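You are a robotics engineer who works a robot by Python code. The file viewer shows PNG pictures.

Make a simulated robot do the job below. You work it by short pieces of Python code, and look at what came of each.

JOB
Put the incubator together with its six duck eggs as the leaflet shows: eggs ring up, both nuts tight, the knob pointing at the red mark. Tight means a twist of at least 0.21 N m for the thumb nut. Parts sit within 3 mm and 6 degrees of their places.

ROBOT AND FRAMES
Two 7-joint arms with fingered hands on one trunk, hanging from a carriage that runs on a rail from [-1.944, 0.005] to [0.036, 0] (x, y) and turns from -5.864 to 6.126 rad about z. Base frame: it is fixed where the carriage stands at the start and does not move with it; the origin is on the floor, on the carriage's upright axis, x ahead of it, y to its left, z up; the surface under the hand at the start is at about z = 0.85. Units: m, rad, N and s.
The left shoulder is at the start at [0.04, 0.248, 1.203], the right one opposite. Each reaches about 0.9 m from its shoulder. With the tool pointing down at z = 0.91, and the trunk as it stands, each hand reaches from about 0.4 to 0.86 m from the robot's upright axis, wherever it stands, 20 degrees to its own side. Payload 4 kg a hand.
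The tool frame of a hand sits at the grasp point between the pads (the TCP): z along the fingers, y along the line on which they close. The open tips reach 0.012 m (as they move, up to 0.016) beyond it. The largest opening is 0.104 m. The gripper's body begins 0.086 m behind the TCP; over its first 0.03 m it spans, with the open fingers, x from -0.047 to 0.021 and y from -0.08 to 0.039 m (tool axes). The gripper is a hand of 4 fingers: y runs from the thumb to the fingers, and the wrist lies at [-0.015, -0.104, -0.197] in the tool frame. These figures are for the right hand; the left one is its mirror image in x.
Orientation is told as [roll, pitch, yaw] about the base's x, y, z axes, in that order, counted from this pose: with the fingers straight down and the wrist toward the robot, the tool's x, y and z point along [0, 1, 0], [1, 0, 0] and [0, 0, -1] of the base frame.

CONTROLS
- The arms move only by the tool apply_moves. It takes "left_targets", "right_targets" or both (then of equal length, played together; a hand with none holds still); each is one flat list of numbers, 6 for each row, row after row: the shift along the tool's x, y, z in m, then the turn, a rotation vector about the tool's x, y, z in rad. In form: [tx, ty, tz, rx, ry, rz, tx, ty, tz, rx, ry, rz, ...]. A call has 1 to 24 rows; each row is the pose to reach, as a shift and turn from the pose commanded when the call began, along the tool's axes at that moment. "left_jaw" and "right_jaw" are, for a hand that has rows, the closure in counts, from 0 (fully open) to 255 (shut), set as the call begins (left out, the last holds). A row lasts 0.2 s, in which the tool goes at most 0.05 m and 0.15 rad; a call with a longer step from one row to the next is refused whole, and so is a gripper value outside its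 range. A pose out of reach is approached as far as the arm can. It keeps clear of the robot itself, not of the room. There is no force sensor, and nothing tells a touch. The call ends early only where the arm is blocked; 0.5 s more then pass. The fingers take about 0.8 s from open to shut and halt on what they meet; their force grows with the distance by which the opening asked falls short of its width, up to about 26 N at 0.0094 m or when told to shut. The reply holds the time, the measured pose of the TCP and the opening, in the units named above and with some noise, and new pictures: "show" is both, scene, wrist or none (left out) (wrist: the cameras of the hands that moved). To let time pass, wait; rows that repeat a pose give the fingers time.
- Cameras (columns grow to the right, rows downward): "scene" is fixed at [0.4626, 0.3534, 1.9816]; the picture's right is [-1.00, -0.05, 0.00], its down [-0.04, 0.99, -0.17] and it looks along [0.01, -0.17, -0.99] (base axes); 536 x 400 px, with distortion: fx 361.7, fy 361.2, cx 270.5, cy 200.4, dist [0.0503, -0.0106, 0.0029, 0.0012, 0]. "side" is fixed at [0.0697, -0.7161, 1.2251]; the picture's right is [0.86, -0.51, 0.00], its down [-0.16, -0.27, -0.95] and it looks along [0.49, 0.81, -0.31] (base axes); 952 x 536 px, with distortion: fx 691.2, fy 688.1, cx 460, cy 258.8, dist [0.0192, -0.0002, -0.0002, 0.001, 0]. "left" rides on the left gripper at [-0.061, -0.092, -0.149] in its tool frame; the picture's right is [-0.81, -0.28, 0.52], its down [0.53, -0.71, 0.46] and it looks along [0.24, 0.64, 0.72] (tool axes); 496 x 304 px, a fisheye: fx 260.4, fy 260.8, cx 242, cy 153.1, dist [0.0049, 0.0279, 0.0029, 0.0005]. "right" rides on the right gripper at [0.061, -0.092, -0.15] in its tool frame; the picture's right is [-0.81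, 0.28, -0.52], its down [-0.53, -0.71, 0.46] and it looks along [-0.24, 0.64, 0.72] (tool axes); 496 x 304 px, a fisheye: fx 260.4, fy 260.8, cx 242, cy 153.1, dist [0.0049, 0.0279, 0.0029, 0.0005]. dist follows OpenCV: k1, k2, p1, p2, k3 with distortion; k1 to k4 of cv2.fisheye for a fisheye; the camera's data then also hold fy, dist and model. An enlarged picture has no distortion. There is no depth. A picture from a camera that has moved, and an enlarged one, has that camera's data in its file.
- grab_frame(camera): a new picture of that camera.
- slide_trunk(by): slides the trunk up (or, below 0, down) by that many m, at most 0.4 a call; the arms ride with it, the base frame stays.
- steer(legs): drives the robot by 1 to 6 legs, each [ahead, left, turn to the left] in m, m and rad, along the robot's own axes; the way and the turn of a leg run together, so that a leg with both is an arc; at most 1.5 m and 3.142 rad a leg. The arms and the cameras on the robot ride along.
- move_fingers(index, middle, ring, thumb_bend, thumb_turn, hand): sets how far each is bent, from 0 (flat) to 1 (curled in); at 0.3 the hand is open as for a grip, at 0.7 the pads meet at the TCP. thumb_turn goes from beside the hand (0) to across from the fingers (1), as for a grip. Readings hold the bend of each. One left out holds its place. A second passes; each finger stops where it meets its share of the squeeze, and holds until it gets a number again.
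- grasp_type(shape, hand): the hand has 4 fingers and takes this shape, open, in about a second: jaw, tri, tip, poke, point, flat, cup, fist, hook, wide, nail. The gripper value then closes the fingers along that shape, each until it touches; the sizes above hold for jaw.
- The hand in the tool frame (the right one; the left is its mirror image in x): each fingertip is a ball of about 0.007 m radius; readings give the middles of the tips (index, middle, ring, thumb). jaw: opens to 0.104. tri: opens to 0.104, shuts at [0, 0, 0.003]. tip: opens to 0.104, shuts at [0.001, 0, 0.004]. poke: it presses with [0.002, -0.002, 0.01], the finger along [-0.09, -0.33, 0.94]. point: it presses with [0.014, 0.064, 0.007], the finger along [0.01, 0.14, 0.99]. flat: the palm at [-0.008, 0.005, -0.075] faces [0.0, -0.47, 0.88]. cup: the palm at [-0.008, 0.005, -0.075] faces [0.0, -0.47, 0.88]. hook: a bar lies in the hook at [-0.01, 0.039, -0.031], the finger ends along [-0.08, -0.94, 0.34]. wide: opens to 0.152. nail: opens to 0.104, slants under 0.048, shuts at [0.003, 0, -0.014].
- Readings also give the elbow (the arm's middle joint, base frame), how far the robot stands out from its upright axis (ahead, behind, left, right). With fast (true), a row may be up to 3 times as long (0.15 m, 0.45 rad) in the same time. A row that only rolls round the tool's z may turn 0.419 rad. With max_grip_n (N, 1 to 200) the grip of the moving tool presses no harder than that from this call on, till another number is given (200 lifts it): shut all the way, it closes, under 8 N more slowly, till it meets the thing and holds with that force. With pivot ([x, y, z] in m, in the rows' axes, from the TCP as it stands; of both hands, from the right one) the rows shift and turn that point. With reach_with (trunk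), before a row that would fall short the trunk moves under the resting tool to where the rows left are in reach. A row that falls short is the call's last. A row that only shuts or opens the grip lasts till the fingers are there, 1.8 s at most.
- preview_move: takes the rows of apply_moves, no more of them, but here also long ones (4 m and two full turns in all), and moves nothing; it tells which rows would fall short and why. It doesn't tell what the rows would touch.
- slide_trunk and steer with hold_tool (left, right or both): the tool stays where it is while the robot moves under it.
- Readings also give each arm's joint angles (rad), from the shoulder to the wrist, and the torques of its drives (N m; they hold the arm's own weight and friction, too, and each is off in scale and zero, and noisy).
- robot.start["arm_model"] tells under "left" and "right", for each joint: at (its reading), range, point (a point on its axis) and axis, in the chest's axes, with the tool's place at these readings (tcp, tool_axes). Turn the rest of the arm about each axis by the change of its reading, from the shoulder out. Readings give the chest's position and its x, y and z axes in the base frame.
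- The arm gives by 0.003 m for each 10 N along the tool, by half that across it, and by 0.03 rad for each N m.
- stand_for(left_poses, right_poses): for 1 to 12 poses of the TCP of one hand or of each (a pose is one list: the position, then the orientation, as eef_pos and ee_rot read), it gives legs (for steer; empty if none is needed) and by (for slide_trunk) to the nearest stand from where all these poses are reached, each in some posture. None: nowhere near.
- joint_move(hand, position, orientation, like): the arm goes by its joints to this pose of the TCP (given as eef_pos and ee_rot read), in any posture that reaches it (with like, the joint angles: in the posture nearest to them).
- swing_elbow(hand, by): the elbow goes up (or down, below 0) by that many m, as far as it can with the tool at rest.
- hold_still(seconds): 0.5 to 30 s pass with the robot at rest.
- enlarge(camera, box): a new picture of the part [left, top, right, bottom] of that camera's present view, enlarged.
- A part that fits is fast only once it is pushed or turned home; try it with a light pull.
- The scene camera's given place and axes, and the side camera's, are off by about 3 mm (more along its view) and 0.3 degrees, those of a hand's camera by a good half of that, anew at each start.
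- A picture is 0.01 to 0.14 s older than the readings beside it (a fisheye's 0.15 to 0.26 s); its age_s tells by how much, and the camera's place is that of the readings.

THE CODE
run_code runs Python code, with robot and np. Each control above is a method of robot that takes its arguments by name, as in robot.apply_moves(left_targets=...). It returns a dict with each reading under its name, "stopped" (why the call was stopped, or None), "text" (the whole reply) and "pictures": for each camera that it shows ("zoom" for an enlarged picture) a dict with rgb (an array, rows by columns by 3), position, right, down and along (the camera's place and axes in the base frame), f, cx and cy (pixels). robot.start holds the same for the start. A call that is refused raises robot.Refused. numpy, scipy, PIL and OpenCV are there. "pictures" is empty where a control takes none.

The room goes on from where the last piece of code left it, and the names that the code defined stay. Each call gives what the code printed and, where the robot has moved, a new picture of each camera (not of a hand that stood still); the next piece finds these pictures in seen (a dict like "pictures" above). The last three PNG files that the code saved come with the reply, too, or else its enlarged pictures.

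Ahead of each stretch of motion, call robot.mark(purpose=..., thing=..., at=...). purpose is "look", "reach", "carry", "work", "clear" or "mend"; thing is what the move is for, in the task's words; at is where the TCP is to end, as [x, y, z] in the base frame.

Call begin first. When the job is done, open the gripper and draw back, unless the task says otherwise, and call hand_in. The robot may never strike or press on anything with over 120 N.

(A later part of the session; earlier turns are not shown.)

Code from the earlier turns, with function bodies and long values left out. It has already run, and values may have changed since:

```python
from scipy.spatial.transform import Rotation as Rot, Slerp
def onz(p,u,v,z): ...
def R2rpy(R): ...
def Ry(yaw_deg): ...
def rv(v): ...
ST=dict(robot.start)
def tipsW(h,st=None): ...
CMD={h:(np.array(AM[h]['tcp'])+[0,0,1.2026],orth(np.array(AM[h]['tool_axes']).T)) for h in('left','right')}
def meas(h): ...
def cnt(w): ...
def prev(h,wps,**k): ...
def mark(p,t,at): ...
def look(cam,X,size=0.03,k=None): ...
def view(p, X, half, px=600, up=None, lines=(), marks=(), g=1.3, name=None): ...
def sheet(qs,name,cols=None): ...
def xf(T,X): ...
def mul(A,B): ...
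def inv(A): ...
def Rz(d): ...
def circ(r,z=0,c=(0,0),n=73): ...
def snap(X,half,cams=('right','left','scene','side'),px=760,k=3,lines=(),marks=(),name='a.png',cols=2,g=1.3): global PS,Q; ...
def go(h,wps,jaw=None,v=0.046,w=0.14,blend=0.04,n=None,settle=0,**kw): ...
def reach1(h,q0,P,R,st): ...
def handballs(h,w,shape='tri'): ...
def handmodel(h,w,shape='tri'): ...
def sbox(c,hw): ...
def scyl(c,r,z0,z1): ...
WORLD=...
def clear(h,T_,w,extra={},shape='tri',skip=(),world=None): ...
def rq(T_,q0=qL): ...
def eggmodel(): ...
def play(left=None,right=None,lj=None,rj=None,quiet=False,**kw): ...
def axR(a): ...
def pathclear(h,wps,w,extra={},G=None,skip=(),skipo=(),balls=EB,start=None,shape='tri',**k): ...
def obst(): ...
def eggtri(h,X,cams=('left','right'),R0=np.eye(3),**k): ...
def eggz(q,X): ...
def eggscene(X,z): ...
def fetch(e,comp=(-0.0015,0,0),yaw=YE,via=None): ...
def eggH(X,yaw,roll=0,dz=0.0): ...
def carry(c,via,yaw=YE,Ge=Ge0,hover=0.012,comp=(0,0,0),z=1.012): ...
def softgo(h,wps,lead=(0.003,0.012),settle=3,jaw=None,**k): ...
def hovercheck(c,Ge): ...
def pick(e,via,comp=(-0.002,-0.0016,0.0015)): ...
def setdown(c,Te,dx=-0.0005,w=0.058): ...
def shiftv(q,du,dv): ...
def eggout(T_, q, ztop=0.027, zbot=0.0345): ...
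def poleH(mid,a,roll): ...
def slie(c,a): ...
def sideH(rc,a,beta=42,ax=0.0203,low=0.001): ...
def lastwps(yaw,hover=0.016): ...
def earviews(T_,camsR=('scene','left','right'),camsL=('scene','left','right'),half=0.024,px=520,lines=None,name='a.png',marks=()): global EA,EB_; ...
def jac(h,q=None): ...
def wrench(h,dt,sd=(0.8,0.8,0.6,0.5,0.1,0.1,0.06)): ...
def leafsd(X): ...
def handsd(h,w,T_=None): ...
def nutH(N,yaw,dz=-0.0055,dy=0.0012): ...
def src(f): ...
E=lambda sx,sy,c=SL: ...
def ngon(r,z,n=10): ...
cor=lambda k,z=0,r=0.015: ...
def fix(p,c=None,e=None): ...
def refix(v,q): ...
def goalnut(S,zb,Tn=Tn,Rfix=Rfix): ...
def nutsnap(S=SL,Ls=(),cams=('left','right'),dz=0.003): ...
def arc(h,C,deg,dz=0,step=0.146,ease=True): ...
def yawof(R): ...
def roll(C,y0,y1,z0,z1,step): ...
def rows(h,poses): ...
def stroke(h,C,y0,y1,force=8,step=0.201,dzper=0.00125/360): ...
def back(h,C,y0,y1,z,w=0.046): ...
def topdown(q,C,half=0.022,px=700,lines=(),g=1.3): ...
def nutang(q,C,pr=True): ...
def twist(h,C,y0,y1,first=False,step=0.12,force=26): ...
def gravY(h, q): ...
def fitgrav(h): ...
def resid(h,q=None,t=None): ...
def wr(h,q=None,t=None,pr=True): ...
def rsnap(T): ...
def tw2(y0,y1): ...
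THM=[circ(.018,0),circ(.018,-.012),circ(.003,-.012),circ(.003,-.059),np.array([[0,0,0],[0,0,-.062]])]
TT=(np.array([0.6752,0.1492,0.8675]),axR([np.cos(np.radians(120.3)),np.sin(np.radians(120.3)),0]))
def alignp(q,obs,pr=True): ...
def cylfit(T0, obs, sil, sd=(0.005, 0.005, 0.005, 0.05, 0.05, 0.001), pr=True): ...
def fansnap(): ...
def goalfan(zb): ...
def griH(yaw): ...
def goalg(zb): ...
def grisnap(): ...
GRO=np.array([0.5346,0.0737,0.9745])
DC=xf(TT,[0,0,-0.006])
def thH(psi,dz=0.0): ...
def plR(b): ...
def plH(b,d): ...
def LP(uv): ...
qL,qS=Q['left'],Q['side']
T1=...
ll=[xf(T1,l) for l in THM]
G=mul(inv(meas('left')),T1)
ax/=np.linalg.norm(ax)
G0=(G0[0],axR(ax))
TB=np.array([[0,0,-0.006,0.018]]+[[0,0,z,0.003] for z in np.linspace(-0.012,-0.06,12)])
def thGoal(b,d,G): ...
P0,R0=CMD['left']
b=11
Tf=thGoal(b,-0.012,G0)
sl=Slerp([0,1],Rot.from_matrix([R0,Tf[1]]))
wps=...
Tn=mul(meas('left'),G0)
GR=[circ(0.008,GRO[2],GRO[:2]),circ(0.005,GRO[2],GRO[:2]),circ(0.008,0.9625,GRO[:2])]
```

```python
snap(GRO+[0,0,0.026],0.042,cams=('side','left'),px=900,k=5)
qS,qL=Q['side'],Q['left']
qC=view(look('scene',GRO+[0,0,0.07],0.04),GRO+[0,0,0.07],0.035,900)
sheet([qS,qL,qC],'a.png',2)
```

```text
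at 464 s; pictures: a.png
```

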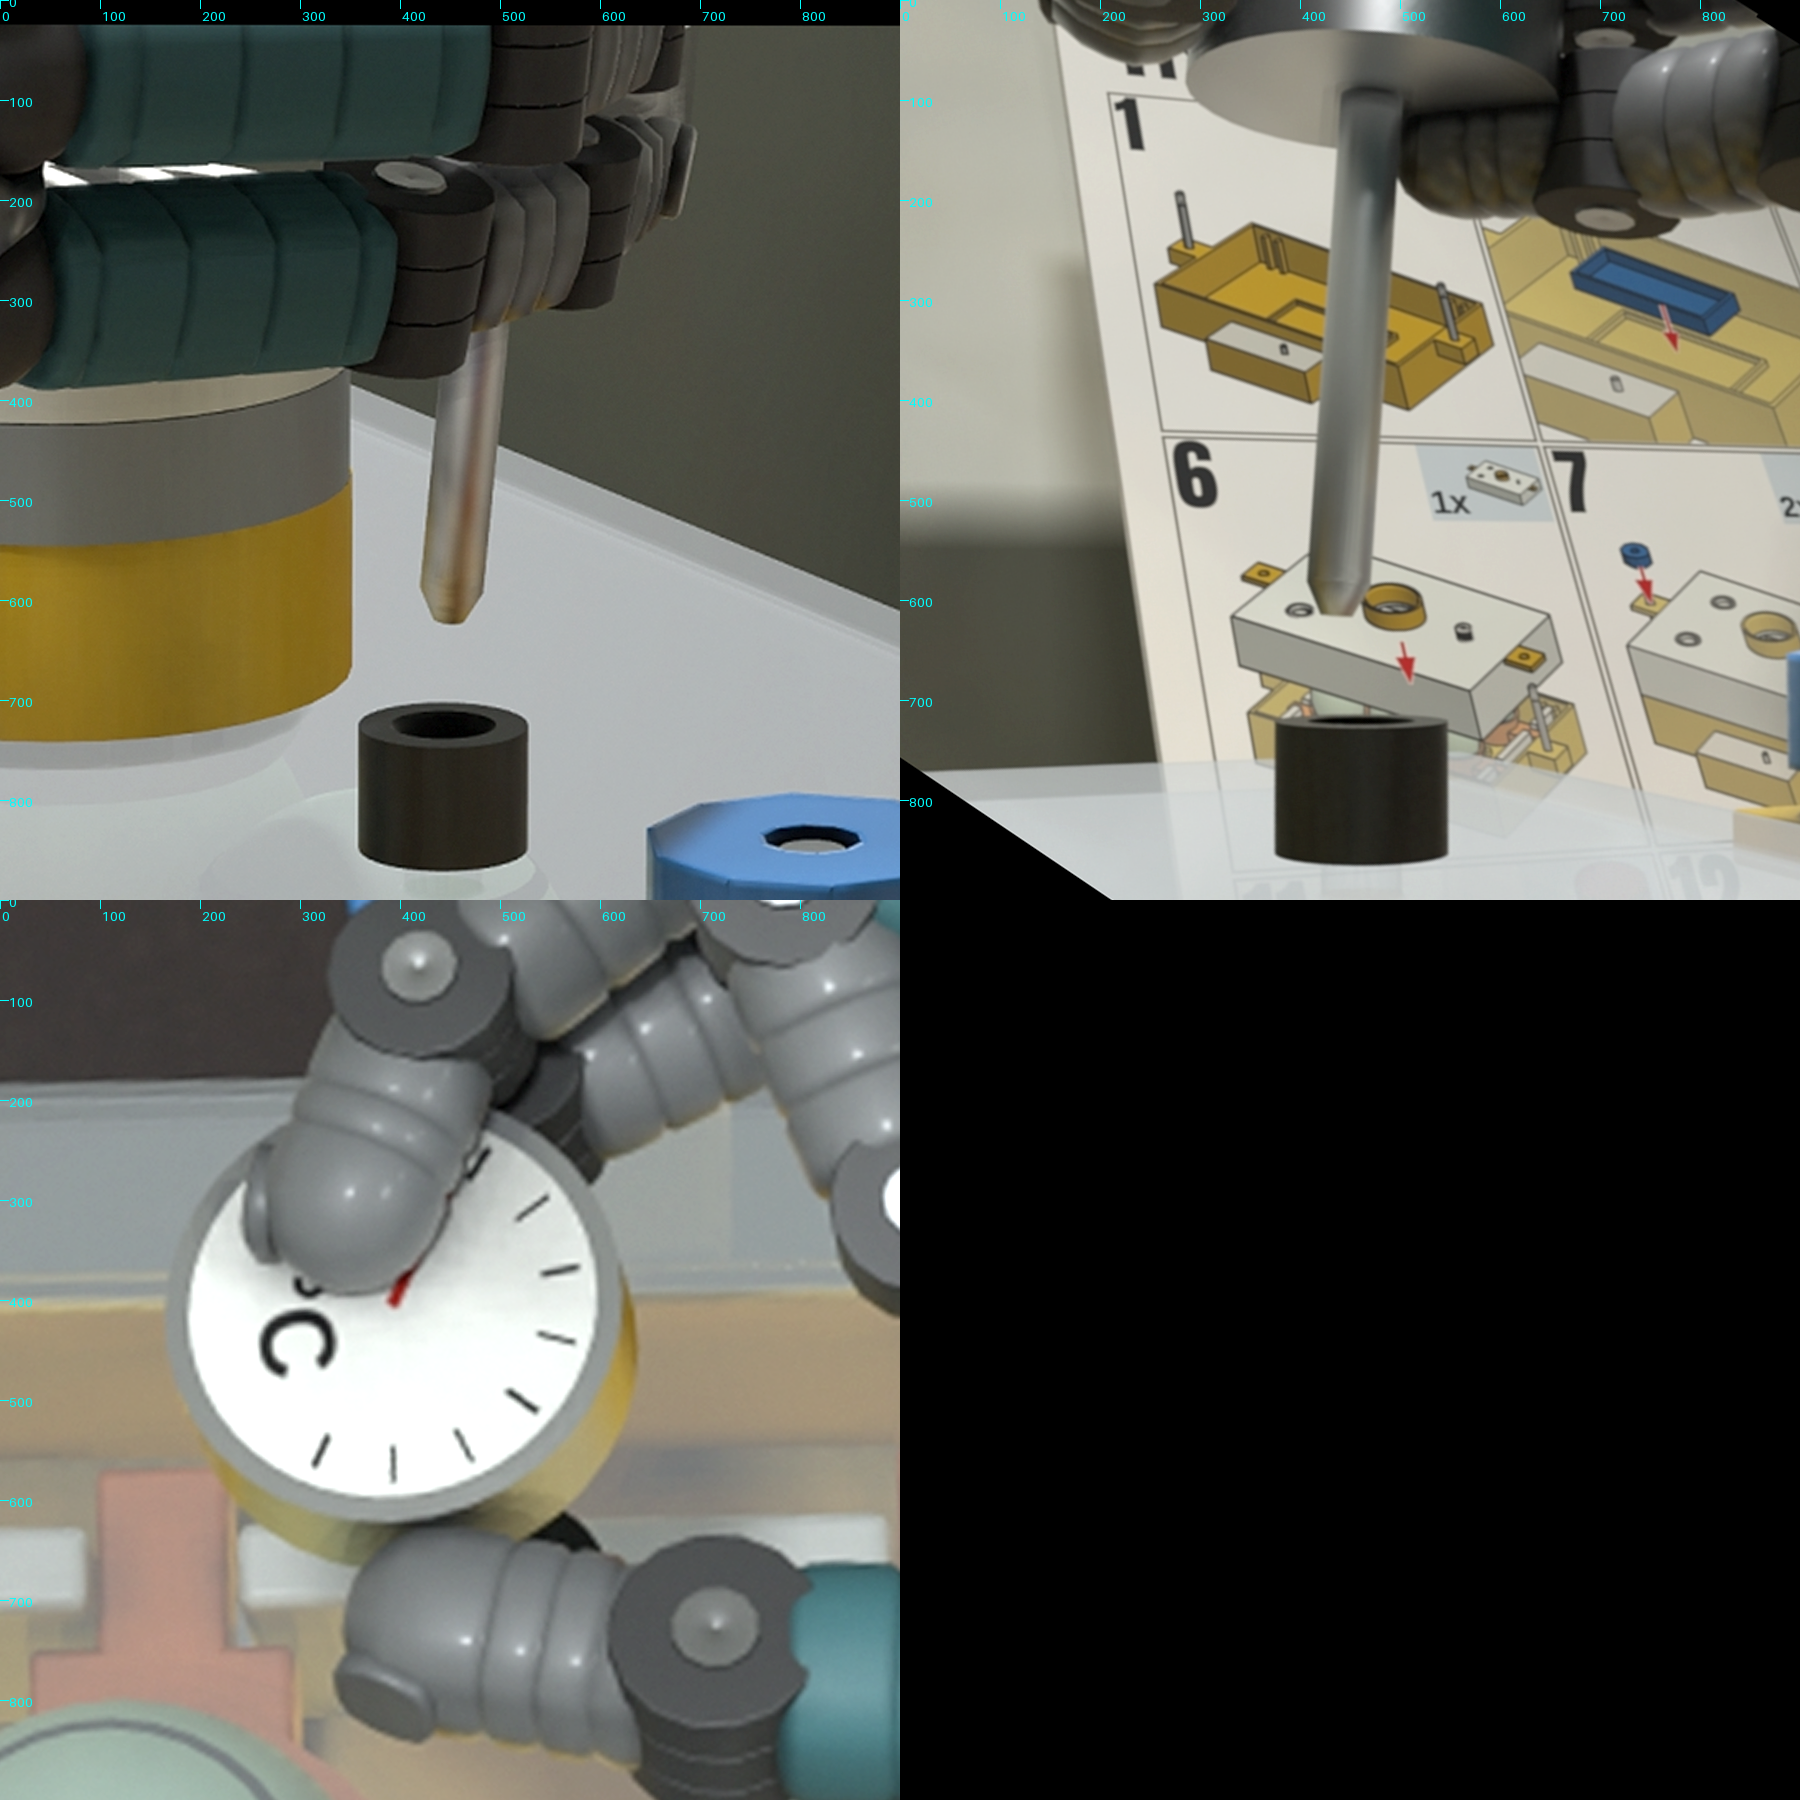

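```python
aS=shiftv(qS,0,0) if False else alignp(qS,[((443,724),GRO)])
aL=alignp(qL,[((461,720),GRO)])
Tn2=cylfit(Tn,[(aS,(451,620),np.array([0,0,-0.062])),(aL,(437,614),np.array([0,0,-0.062])),(aL,(473,93),np.array([0,0,-0.012])),(aL,(287,72),THM[1]),(aL,(450,29),THM[1]),(aL,(400,143),THM[1])],
   [(aS,(421,585),0.003),(aS,(484,588),0.003),(aS,(438,385),0.003),(aS,(506,340),0.003),(aL,(408,578),0.003),(aL,(470,580),0.003),(aL,(437,150),0.003),(aL,(500,150),0.003)],sd=(.005,.005,.005,.1,.1,.1))
print('tip rel',(xf(Tn2,np.array([0,0,-0.062]))-GRO)*1000, 'scene face',onz(qC,395,405,Tn2[0][2]))
G1=mul(inv(CMD['left']),Tn2); print(G1[0]*1000,G1[1][:,2])
for b in (8,11,14):
    T_=thGoal(b,0.0,G1); print(b,T_[0],(T_[0]-CMD['left'][0])*1000,np.degrees(Rot.from_matrix(T_[1]@CMD['left'][1].T).as_rotvec()))
    print([ (d,clear('left',thGoal(b,d,G1),0.02,skip=('grom',)),clear('left',thGoal(b,d,G1),0.046,skip=('grom',))) for d in (0.02,0.03,0.035)])
```

```text
side shift px [-7.   5.2] res [ 0. -0.]
left shift px [ 11.  -10.6] res [-0.  0.]
fit [0.539  0.0699 1.046 ] axis [ 0.0424 -0.0885  0.9952] res [-0.2 -0.8 -0.  -0.2 -0.2  0.9 -0.1 -0.5 -0.7 -0.2 -0.2 -0.2 -0.  -0.4 -0.6  0.1  0.2]
tip rel [1.763  1.711  9.8124] scene face [0.5388 0.0704 1.046 ]
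[4.4053 6.4389 2.663 ] [ 0.9985  0.0551 -0.0051]
8 [0.5311 0.0795 1.0318] [ -3.9158   3.5745 -10.1901] [-5.1406 -2.3043 -2.9443]
[(0.02, (10.9, 'fan'), (1.7, 'fan')), (0.03, (10.9, 'fan'), (1.6, 'fan')), (0.035, (10.9, 'fan'), (1.6, 'fan'))]
11 [0.5308 0.0793 1.0318] [ -4.2121   3.3823 -10.1901] [-5.078  -2.4378  0.0532]
[(0.02, (13.2, 'fan'), (2.6, 'fan')), (0.03, (13.1, 'fan'), (2.6, 'fan')), (0.035, (13.1, 'fan'), (2.6, 'fan'))]
14 [0.5305 0.0791 1.0318] [ -4.4979   3.1749 -10.1901] [-5.013  -2.5702  3.0508]
[(0.02, (14.5, 'fan'), (3.4, 'fan')), (0.03, (14.5, 'fan'), (3.4, 'fan')), (0.035, (13.6, 'lid'), (3.4, 'fan'))]
at 464 s; pictures: none, as the robot has not moved
```

```python
b=13
go('left',[thGoal(b,-0.002,G1)],v=0.01,w=0.05,settle=2)
wr('left')
Tn=mul(CMD['left'],G1)
snap(GRO+[0,0,0.022],0.038,cams=('side','left'),px=900,k=5)
qS,qL=Q['side'],Q['left']
```

```text
left t 464.8 P [0.5296 0.0774 1.0323] rpy [ 89.8  -3.1 -77.1] err mm [-1.  -1.7 -1.5] deg [ 0.09 -0.11 -0.06] w 0.0177 q [1.71, 0.698, -2.286, 2.367, -0.555, -1.358, 0.571]
   tips [[-0.0095, 0.0184, 0.005], [0.0091, 0.0144, 0.0047], [0.0257, -0.0076, -0.057], [-0.0002, -0.0184, 0.0033]] bend [0.6, 0.65, 0.96, 0.63, 1.0] tq [12.25, -0.31, 5.69, 1.19, -0.95, -0.34, 0.01]
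res [-2.57  0.48 -0.4  -0.3  -0.33  0.06  0.01] F [ 0.3 -3.  -0.2] M [0.07 0.1  0.8 ] +- [0.91 1.56 0.51 0.35]
at 465 s; pictures: scene, left, side, a.png
```

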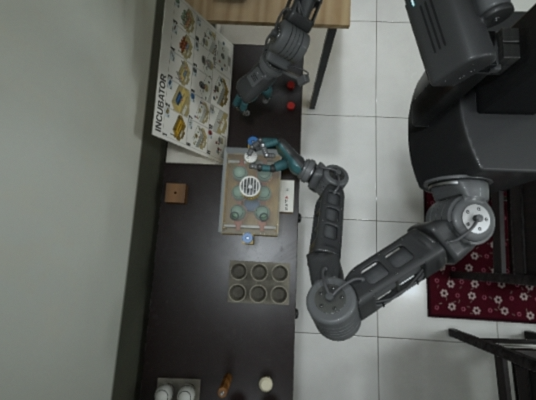

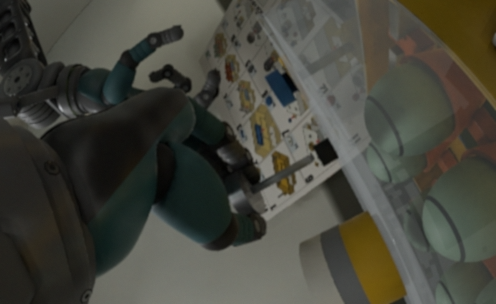

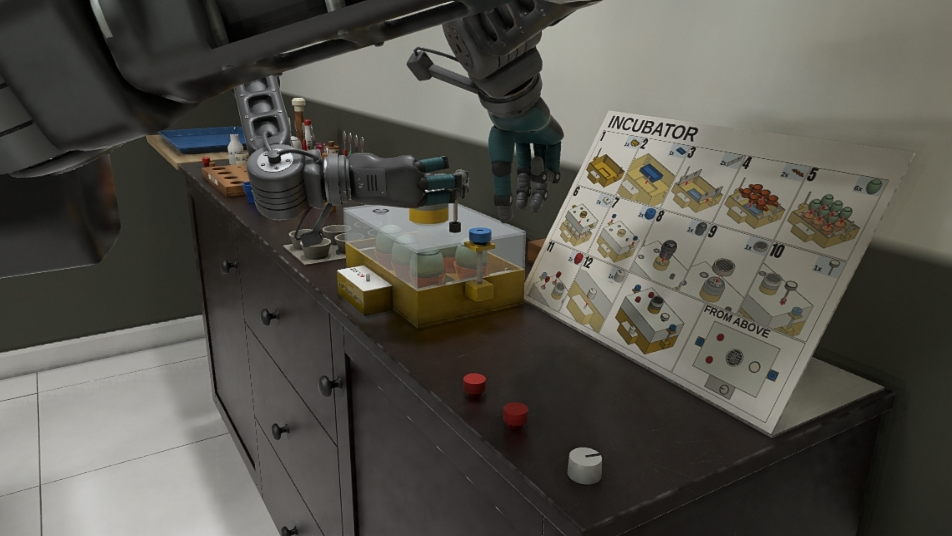

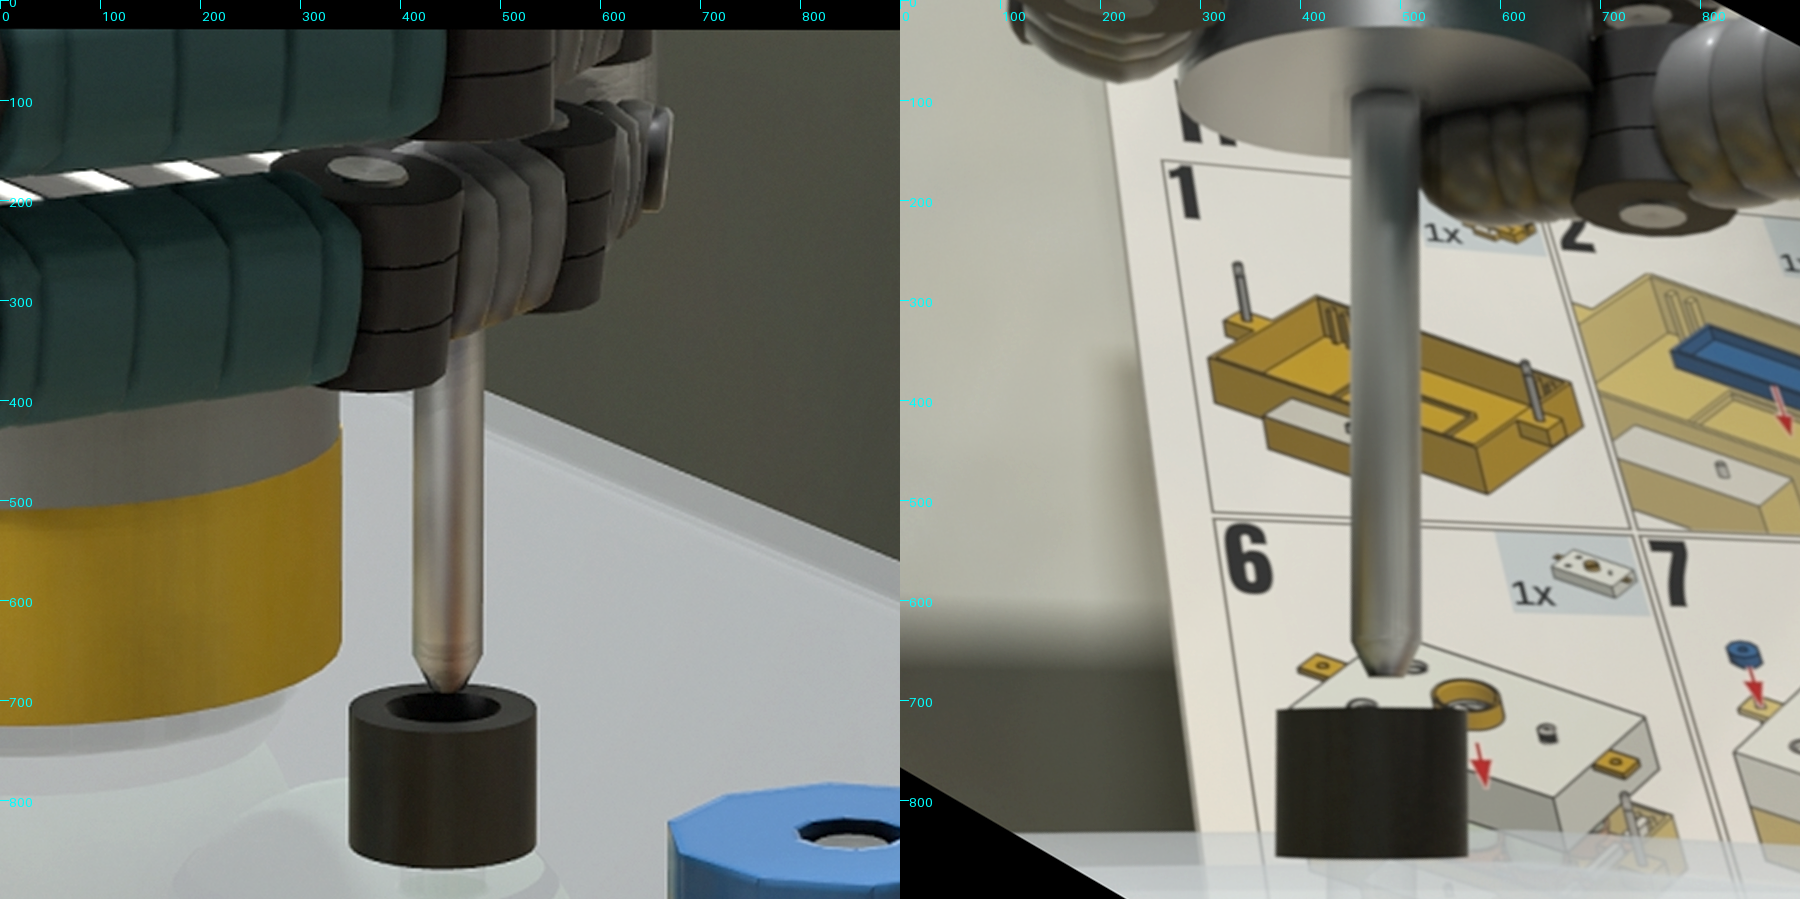

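```python
T_=thGoal(b,0.030,G1); off=np.array([-0.0003,0.0005,0]); Pc,Rc=CMD['left']
play(left=[(Pc+off+[0,0,-z],Rc) for z in (0.003,0.007,0.013,0.021,0.028,0.032,0.032)])
wr('left')
snap(GRO+[0,0,0.012],0.045,cams=('side','left','right','scene'),px=760,k=4)
```

```text
left t 466.4 P [0.5299 0.0799 1.0014] rpy [ 89.7  -3.1 -77.2] err mm [-0.4  0.3 -0.4] deg [ 0.07 -0.   -0.24] w 0.0177 q [1.534, 0.74, -2.211, 2.311, -0.665, -1.321, 0.524]
   tips [[-0.0095, 0.0184, 0.005], [0.0091, 0.0144, 0.0047], [0.0257, -0.0076, -0.057], [-0.0002, -0.0184, 0.0033]] bend [0.6, 0.65, 0.96, 0.63, 1.0] tq [11.63, -0.54, 6.2, 2.27, -0.94, -0.41, 0.03]
res [-2.58 -0.49  0.02 -0.14 -0.29 -0.05  0.03] F [ 0.9  0.  -0.3] M [0.06 0.11 0.01] +- [0.92 1.49 0.51 0.33]
at 466 s; pictures: scene, left, side, a.png
```

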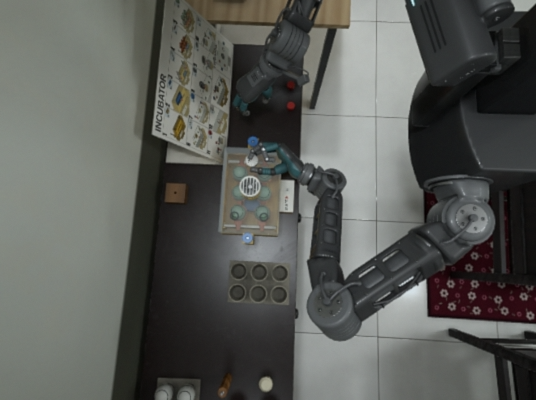

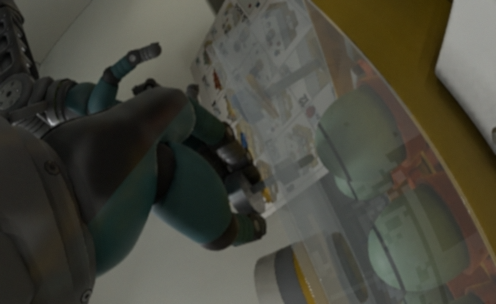

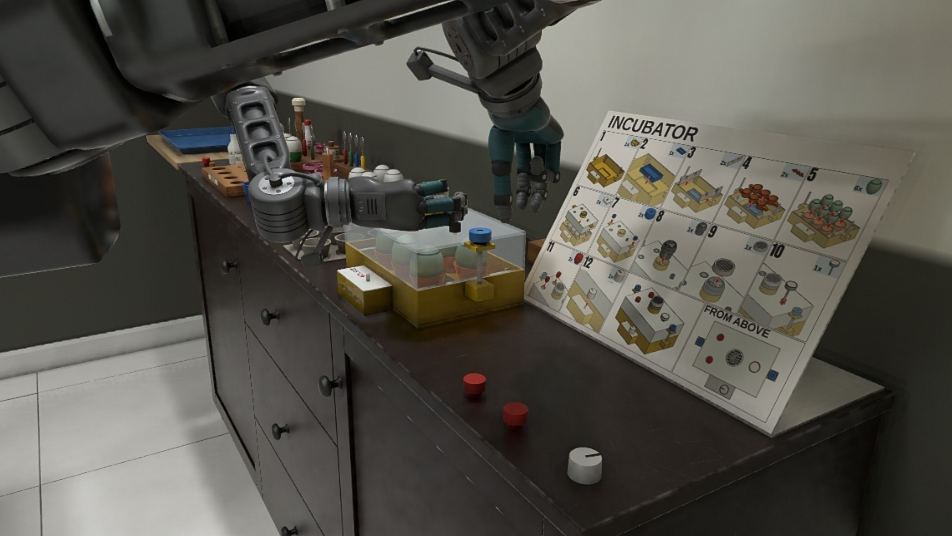

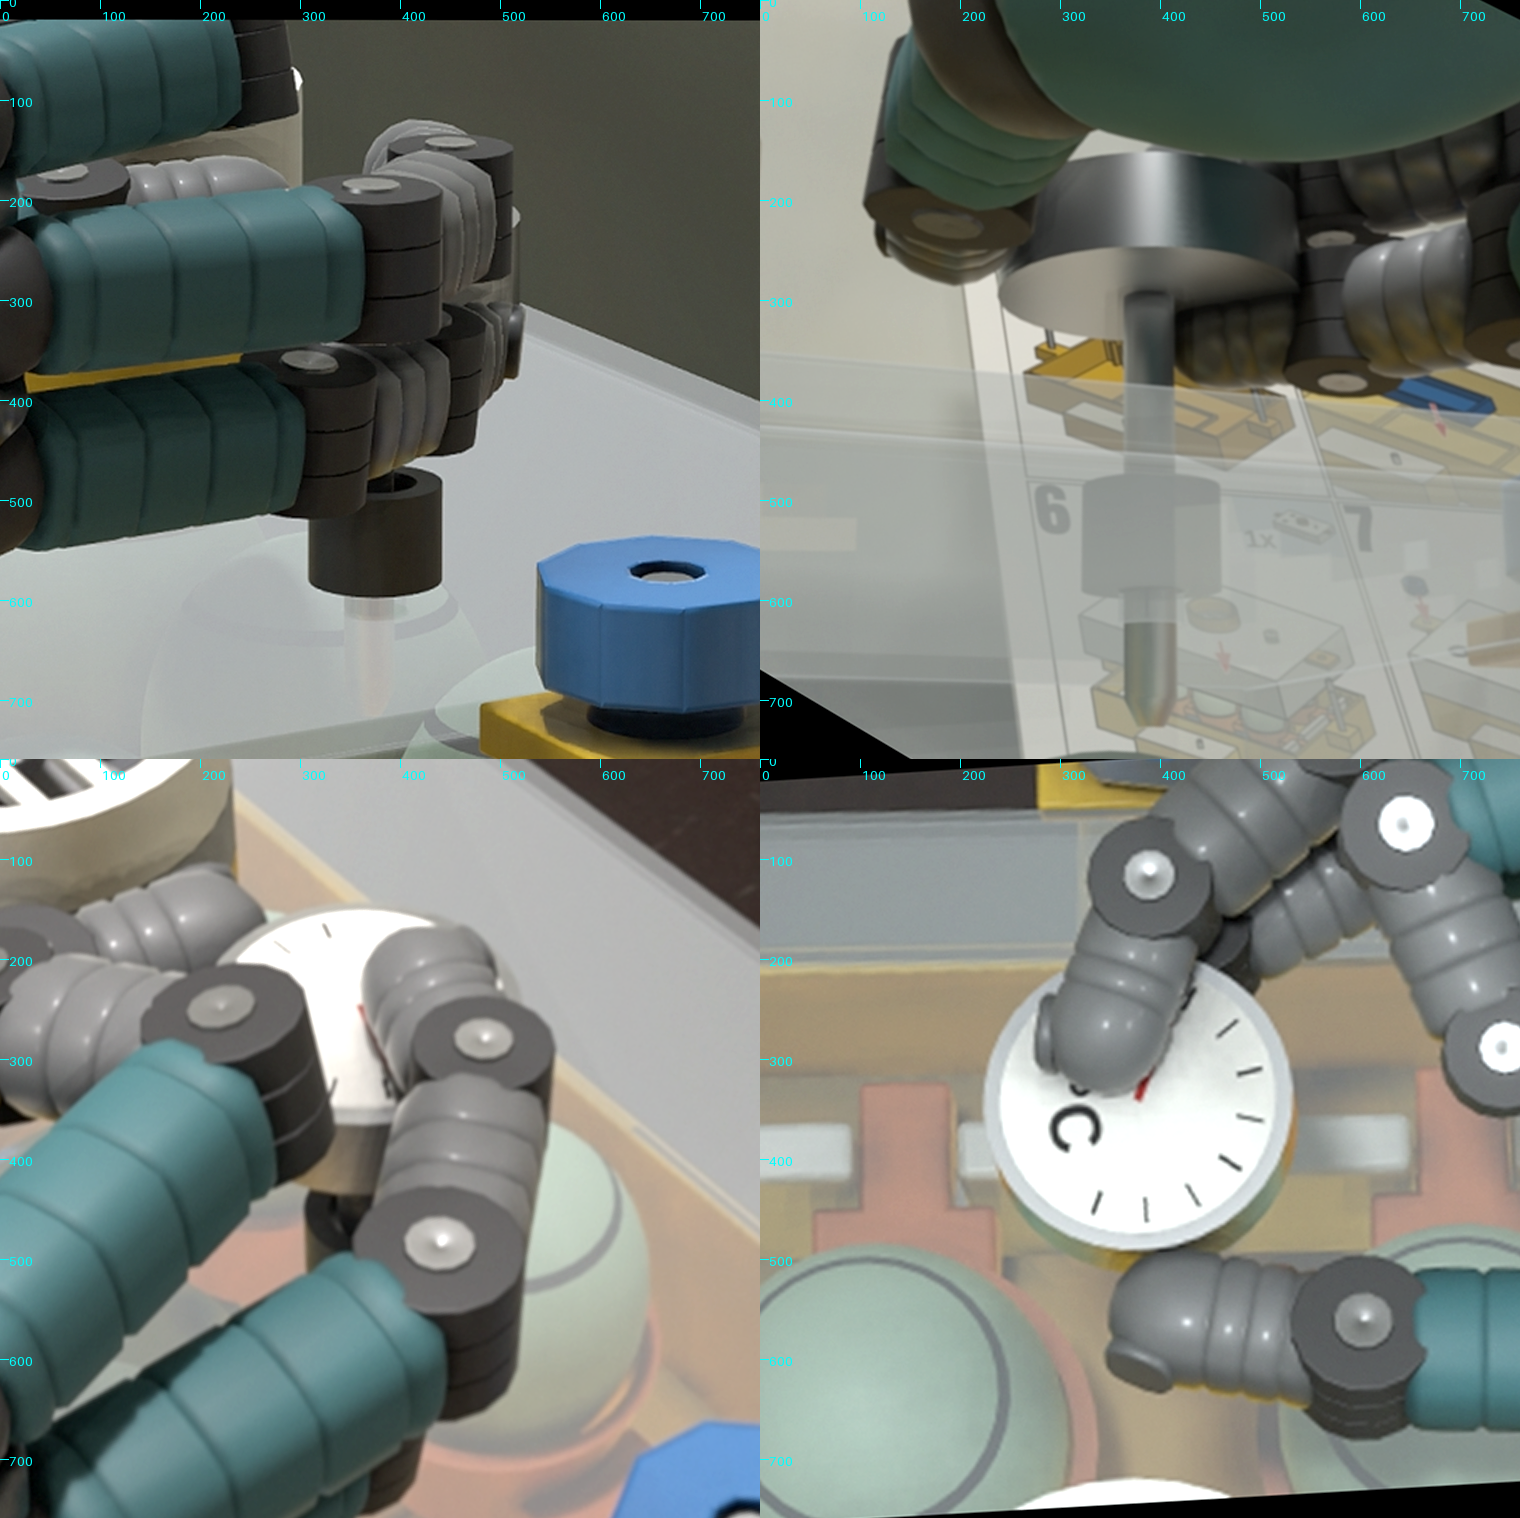

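```python
Pc,Rc=CMD['left']; ty,tz=Rc[:,1],Rc[:,2]
for w in (0.044,0.048,0.052):
  for sh in (0.002,0.004,0.006):
    T_=(Pc+sh*ty+[0,0,-0.001],Rc)
    B=handballs('left',w); X=xf(T_,B[:,:3]); dial=(np.linalg.norm(X[:,:2]-GRO[:2],axis=1)-B[:,3]-0.0175).min()
    print(w,sh,{k:round(1000*float((WORLD[k](X)-B[:,3]).min()),1) for k in ('fan','studR','lid')},'dial',round(dial*1000,1))
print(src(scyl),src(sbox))
```

```text
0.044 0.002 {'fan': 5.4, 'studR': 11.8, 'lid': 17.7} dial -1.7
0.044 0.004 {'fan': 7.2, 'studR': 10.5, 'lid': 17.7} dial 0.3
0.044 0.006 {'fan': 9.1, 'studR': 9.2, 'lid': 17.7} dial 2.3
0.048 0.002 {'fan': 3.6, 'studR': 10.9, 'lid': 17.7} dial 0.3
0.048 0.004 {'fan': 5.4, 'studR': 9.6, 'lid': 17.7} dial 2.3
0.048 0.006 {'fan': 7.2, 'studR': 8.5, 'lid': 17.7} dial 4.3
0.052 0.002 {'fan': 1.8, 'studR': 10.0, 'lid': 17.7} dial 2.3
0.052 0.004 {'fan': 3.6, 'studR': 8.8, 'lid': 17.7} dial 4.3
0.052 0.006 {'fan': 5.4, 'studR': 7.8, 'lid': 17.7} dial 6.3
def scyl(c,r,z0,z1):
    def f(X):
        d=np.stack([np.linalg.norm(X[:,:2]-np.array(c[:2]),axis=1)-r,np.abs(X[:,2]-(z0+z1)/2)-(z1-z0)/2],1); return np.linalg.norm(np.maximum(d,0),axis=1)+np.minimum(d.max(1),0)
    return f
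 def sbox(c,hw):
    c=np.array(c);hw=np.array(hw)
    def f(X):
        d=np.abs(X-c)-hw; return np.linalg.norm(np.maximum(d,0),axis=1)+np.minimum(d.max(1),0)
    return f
at 466 s; pictures: none, as the robot has not moved
```

```python
mark('clear','thermometer',Pc+0.005*ty+[0,0,-0.003])
play(left=[(Pc+0.001*ty+[0,0,-0.002],Rc),(Pc+0.005*ty+[0,0,-0.003],Rc),(Pc+0.0055*ty+[0,0,-0.003],Rc)],lj=cnt(0.050))
wr('left')
snap(GRO+[0,0,0.012],0.045,cams=('side','left','right','scene'),px=760,k=4)
```

```text
left t 467.5 P [0.5313 0.0733 0.9987] rpy [ 89.7  -3.1 -77.2] err mm [-0.2 -1.  -0.4] deg [ 0.07 -0.   -0.24] w 0.0514 q [1.522, 0.717, -2.201, 2.293, -0.66, -1.326, 0.522]
   tips [[-0.0086, 0.0334, 0.0048], [0.0081, 0.0347, 0.0037], [0.0246, -0.0064, -0.0566], [0.0, -0.0323, 0.0034]] bend [0.5, 0.5, 0.95, 0.51, 1.0] tq [11.85, 0.11, 6.06, 1.95, -0.86, -0.28, -0.01]
res [-2.51  0.12 -0.17 -0.45 -0.21  0.08 -0.01] F [ 0.  -1.3  0.2] M [0.03 0.1  0.41] +- [0.91 1.48 0.51 0.33]
at 467 s; pictures: scene, left, side, a.png
```

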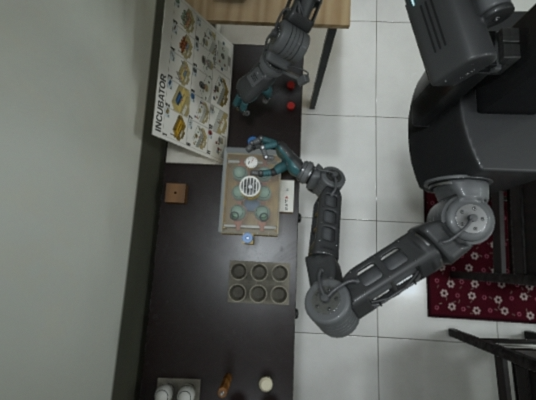

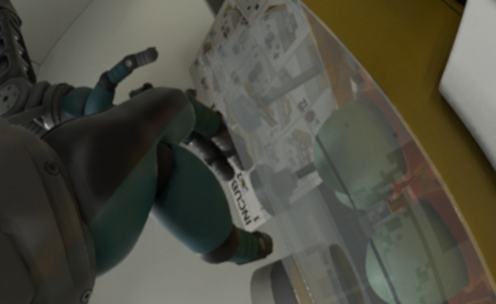

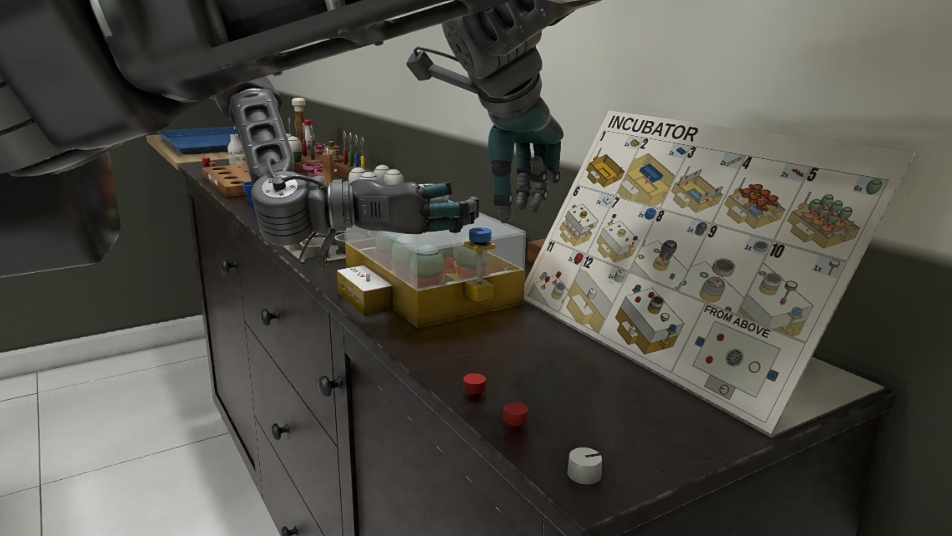

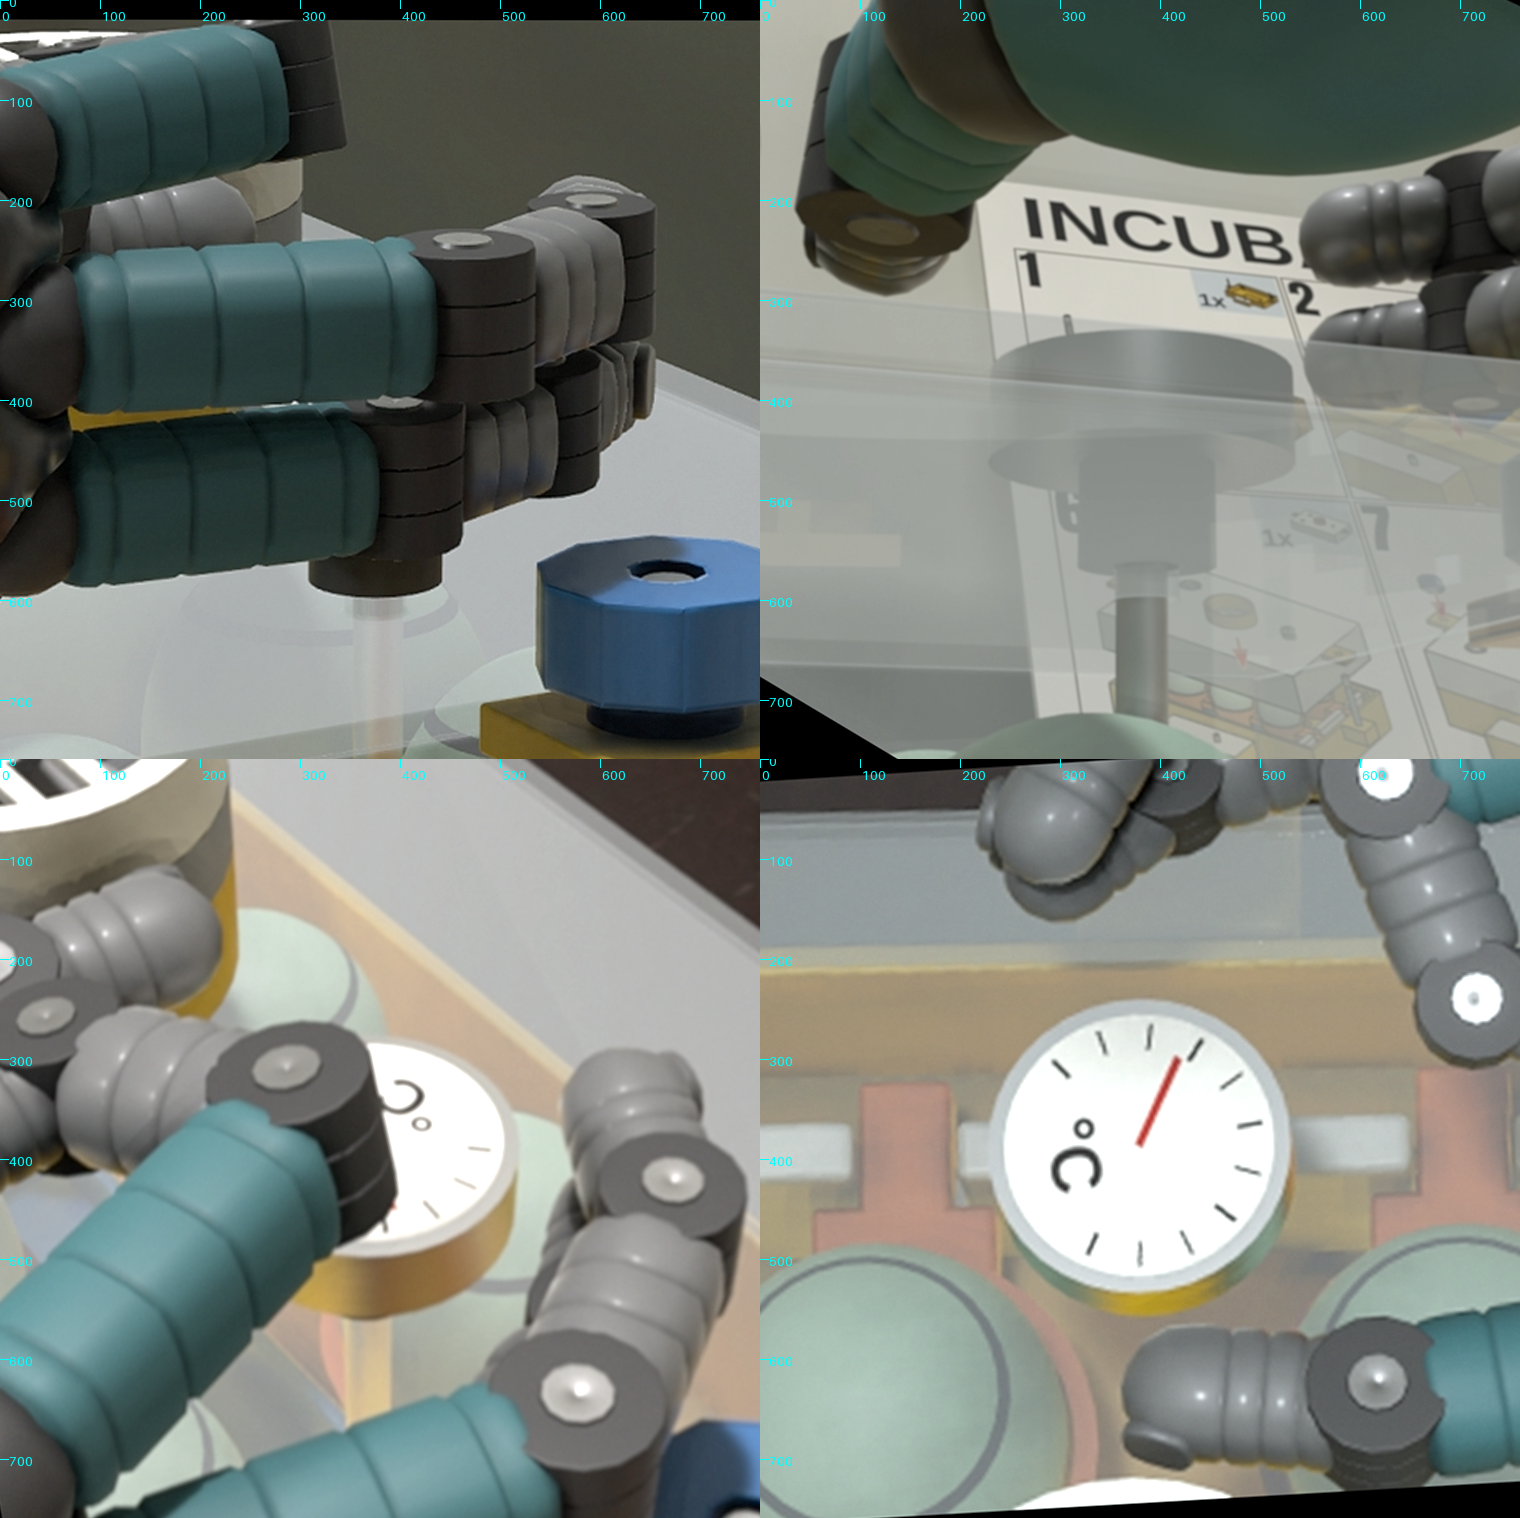

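```python
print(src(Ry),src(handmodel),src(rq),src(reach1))
VN=np.array([0.493,0.228,0.9625]); VF=np.array([0.577,0.2276,0.9625]); SH=np.array([0.4267,0.1326,0.8995])
def sees(h,T_,X,w=0.05):
    s=-1 if h=='left' else 1
    c=np.array([0.061*s,-0.092,-0.149])
    if h=='left': Rm=np.array([[-0.81,-0.28,0.52],[0.53,-0.71,0.46],[0.24,0.64,0.72]])
    else: Rm=np.array([[-0.81,0.28,-0.52],[-0.53,-0.71,0.46],[-0.24,0.64,0.72]])
    d=T_[1].T@(X-T_[0])-c; L=np.linalg.norm(d); u=d/L; v=Rm@u; th=np.arccos(v[2]); k=260*th/np.hypot(v[0],v[1])
    B=handballs(h,w); B=B[np.linalg.norm(B[:,:3]-c,axis=1)>0.05]; r=B[:,:3]-c; t=np.clip(r@u,0,L); occ=(np.linalg.norm(r-t[:,None]*u,axis=1)-B[:,3]).min()
    dw=T_[1]@u
    return (int(242+k*v[0]),int(153+k*v[1]),'occ',int(occ*1000),'L',round(L,2),'az',int(np.degrees(np.arctan2(dw[1],dw[0]))),'el',int(np.degrees(np.arcsin(dw[2]))))
Rh=CMD['left'][1]
for name,T_ in {'v-50':(np.array([0.52,0.41,1.0]),Ry(-50)),'v-65':(np.array([0.50,0.40,1.0]),Ry(-65)),
   'h':(np.array([0.46,0.39,1.07]),Rz(-40)@Rh if True else None),
   'mid':(np.array([0.49,0.39,1.03]),Slerp([0,1],Rot.from_matrix([Rz(-45)@Rh,Ry(-60)]))(0.5).as_matrix())}.items():
    print(name,np.round(np.degrees(R2rpy(T_[1]))),'turn',np.degrees(Rot.from_matrix(T_[1]@Rh.T).magnitude()))
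    for X in (VN,VF,SH): print('   ',sees('left',T_,X+[0,0,0.005]))
    print('   ',clear('left',T_,0.05),rq(T_,ST['left_joint angles']))
```

```text
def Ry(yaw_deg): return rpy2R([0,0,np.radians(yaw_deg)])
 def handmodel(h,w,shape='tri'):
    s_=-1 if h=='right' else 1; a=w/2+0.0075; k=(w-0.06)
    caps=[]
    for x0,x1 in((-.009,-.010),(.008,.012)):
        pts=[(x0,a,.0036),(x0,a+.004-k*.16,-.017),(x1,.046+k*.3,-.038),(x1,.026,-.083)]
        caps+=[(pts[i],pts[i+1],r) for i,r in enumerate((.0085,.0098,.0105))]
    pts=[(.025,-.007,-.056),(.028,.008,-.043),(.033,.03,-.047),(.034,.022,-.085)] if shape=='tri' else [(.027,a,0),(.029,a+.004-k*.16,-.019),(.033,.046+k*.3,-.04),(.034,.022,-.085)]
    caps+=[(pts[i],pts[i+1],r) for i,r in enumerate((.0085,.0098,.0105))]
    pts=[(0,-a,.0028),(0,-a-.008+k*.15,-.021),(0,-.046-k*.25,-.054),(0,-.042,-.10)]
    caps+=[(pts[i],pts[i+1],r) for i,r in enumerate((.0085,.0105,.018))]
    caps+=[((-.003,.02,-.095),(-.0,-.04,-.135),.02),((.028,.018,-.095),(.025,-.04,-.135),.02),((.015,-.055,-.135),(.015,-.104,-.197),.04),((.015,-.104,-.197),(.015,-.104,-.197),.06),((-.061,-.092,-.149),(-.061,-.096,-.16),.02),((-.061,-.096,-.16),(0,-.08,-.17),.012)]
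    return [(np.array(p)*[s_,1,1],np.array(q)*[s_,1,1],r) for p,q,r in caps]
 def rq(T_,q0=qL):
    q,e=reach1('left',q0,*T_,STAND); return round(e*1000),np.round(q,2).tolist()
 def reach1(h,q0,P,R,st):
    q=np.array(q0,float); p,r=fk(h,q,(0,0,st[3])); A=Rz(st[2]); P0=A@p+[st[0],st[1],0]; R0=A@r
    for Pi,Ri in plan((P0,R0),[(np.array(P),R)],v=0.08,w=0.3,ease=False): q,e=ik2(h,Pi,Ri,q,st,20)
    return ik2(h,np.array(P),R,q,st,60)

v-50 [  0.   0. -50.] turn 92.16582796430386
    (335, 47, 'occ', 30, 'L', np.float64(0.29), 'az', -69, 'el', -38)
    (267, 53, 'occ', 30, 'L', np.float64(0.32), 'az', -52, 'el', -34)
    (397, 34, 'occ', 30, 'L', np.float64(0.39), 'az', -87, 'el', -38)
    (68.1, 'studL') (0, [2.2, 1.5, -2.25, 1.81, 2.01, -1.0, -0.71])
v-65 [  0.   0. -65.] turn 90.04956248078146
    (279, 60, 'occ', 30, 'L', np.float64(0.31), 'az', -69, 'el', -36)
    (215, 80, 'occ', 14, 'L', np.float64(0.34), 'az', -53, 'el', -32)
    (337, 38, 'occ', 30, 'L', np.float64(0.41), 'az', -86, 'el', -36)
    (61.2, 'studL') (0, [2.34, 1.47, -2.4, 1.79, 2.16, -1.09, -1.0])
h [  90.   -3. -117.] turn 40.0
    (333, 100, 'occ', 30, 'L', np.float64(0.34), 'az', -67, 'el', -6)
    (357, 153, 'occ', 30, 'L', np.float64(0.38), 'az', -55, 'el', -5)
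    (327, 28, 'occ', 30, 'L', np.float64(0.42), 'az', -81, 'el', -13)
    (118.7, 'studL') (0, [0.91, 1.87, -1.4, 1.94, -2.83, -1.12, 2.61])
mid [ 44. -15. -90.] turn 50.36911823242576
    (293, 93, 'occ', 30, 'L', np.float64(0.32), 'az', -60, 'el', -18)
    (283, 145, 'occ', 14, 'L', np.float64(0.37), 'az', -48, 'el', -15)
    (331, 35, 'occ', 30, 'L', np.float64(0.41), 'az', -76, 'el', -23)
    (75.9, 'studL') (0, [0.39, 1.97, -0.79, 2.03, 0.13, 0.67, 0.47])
at 467 s; pictures: none, as the robot has not moved
```

```python
qn=np.array(ST['left_joint angles']); rng=np.random.default_rng(1)
RG=np.array([j['range'] for j in (robot.start['arm_model']['left']['joints'] if isinstance(robot.start['arm_model']['left'],dict) and 'joints' in robot.start['arm_model']['left'] else robot.start['arm_model']['left'])]) if False else None
am=robot.start['arm_model']['left']; print(am.keys() if isinstance(am,dict) else type(am))
Rv=[(VF+[0,0,0.02],Ry(45)),(VN+[0,0,0.02],Ry(45)),(VF+[0,0,0.06],Ry(20)),(VN+[0,0,0.06],Ry(20)),(SH+[0,0,0.01],Ry(90))]
ex={str(i):handsd('right',0.04,T_) for i,T_ in enumerate(Rv)}
cand=[]
for i in range(2500):
    P=np.array([rng.uniform(.46,.62),rng.uniform(.33,.44),rng.uniform(.99,1.1)])
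    R=Rz(rng.uniform(-50,5))@Slerp([0,1],Rot.from_matrix([Rh,Ry(0)]))(rng.uniform(0,1)).as_matrix()
    S=[sees('left',(P,R),X+[0,0,0.005]) for X in (VN,VF,SH)]
    if all(30<s[0]<466 and 22<s[1]<282 and s[3]>10 for s in S):
        c=clear('left',(P,R),0.05,ex)
        if c[0]>45: cand.append((P,R,S,c))
print(len(cand))
out=[]
for P,R,S,c in cand[:60]:
    e,q=rq((P,R),qn); out.append((np.abs(np.array(q)-qn).max()+e,P,R,S,c,q))
out.sort(key=lambda x:x[0])
for o in out[:8]: print(round(o[0],2),o[1],np.round(np.degrees(R2rpy(o[2]))),o[4],o[5],[(s[0],s[1],s[7],s[9]) for s in o[3]])
```

```text
dict_keys(['at', 'range', 'point', 'axis', 'slides', 'tcp', 'tool_axes'])
225
1.7 [0.4739 0.3583 1.0235] [ 47. -18. -81.] (53.3, '1') [1.01, 1.94, -1.36, 2.26, -0.04, 0.37, 0.59] [(302, 103, -48, -16), (289, 151, -38, -13), (352, 29, -68, -23)]
1.79 [0.4723 0.3837 1.0134] [ 44. -18. -80.] (70.6, 'studL') [0.94, 1.94, -1.31, 2.18, -0.06, 0.46, 0.66] [(290, 89, -52, -15), (277, 130, -41, -12), (342, 25, -70, -22)]
1.83 [0.464  0.3546 1.0593] [ 52. -18. -87.] (58.6, '1') [1.28, 1.98, -1.5, 2.27, -0.23, 0.5, 0.73] [(328, 123, -49, -19), (311, 170, -39, -16), (367, 46, -68, -26)]
1.96 [0.4795 0.3902 1.0304] [ 39. -18. -81.] (80.2, 'studL') [0.2, 2.15, -0.73, 2.11, 0.53, 0.63, 0.28] [(302, 93, -55, -19), (283, 135, -44, -16), (350, 36, -73, -25)]
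1.99 [0.4631 0.3926 1.045 ] [  9.  -7. -23.] (76.7, '3') [1.99, 1.84, -1.86, 2.33, 1.33, -0.99, 0.12] [(374, 81, -38, -44), (321, 66, -27, -36), (462, 71, -66, -47)]
2.0 [0.4667 0.3419 1.0471] [ 65. -15. -92.] (47.2, '1') [2.32, 2.23, -2.36, 2.3, -0.94, 0.67, 0.99] [(324, 115, -49, -12), (319, 168, -38, -10), (352, 24, -69, -20)]
2.04 [0.4809 0.4041 1.0621] [ 43. -18. -86.] (98.7, '1') [0.43, 2.07, -0.83, 2.05, 0.26, 0.71, 0.48] [(321, 99, -59, -22), (302, 144, -47, -19), (359, 42, -75, -26)]
2.11 [0.4741 0.4196 1.0688] [ 36. -17. -71.] (111.1, '2') [0.03, 2.48, -0.72, 2.13, 0.96, 0.78, 0.15] [(330, 80, -54, -26), (302, 114, -43, -22), (377, 29, -71, -30)]
at 467 s; pictures: none, as the robot has not moved
```

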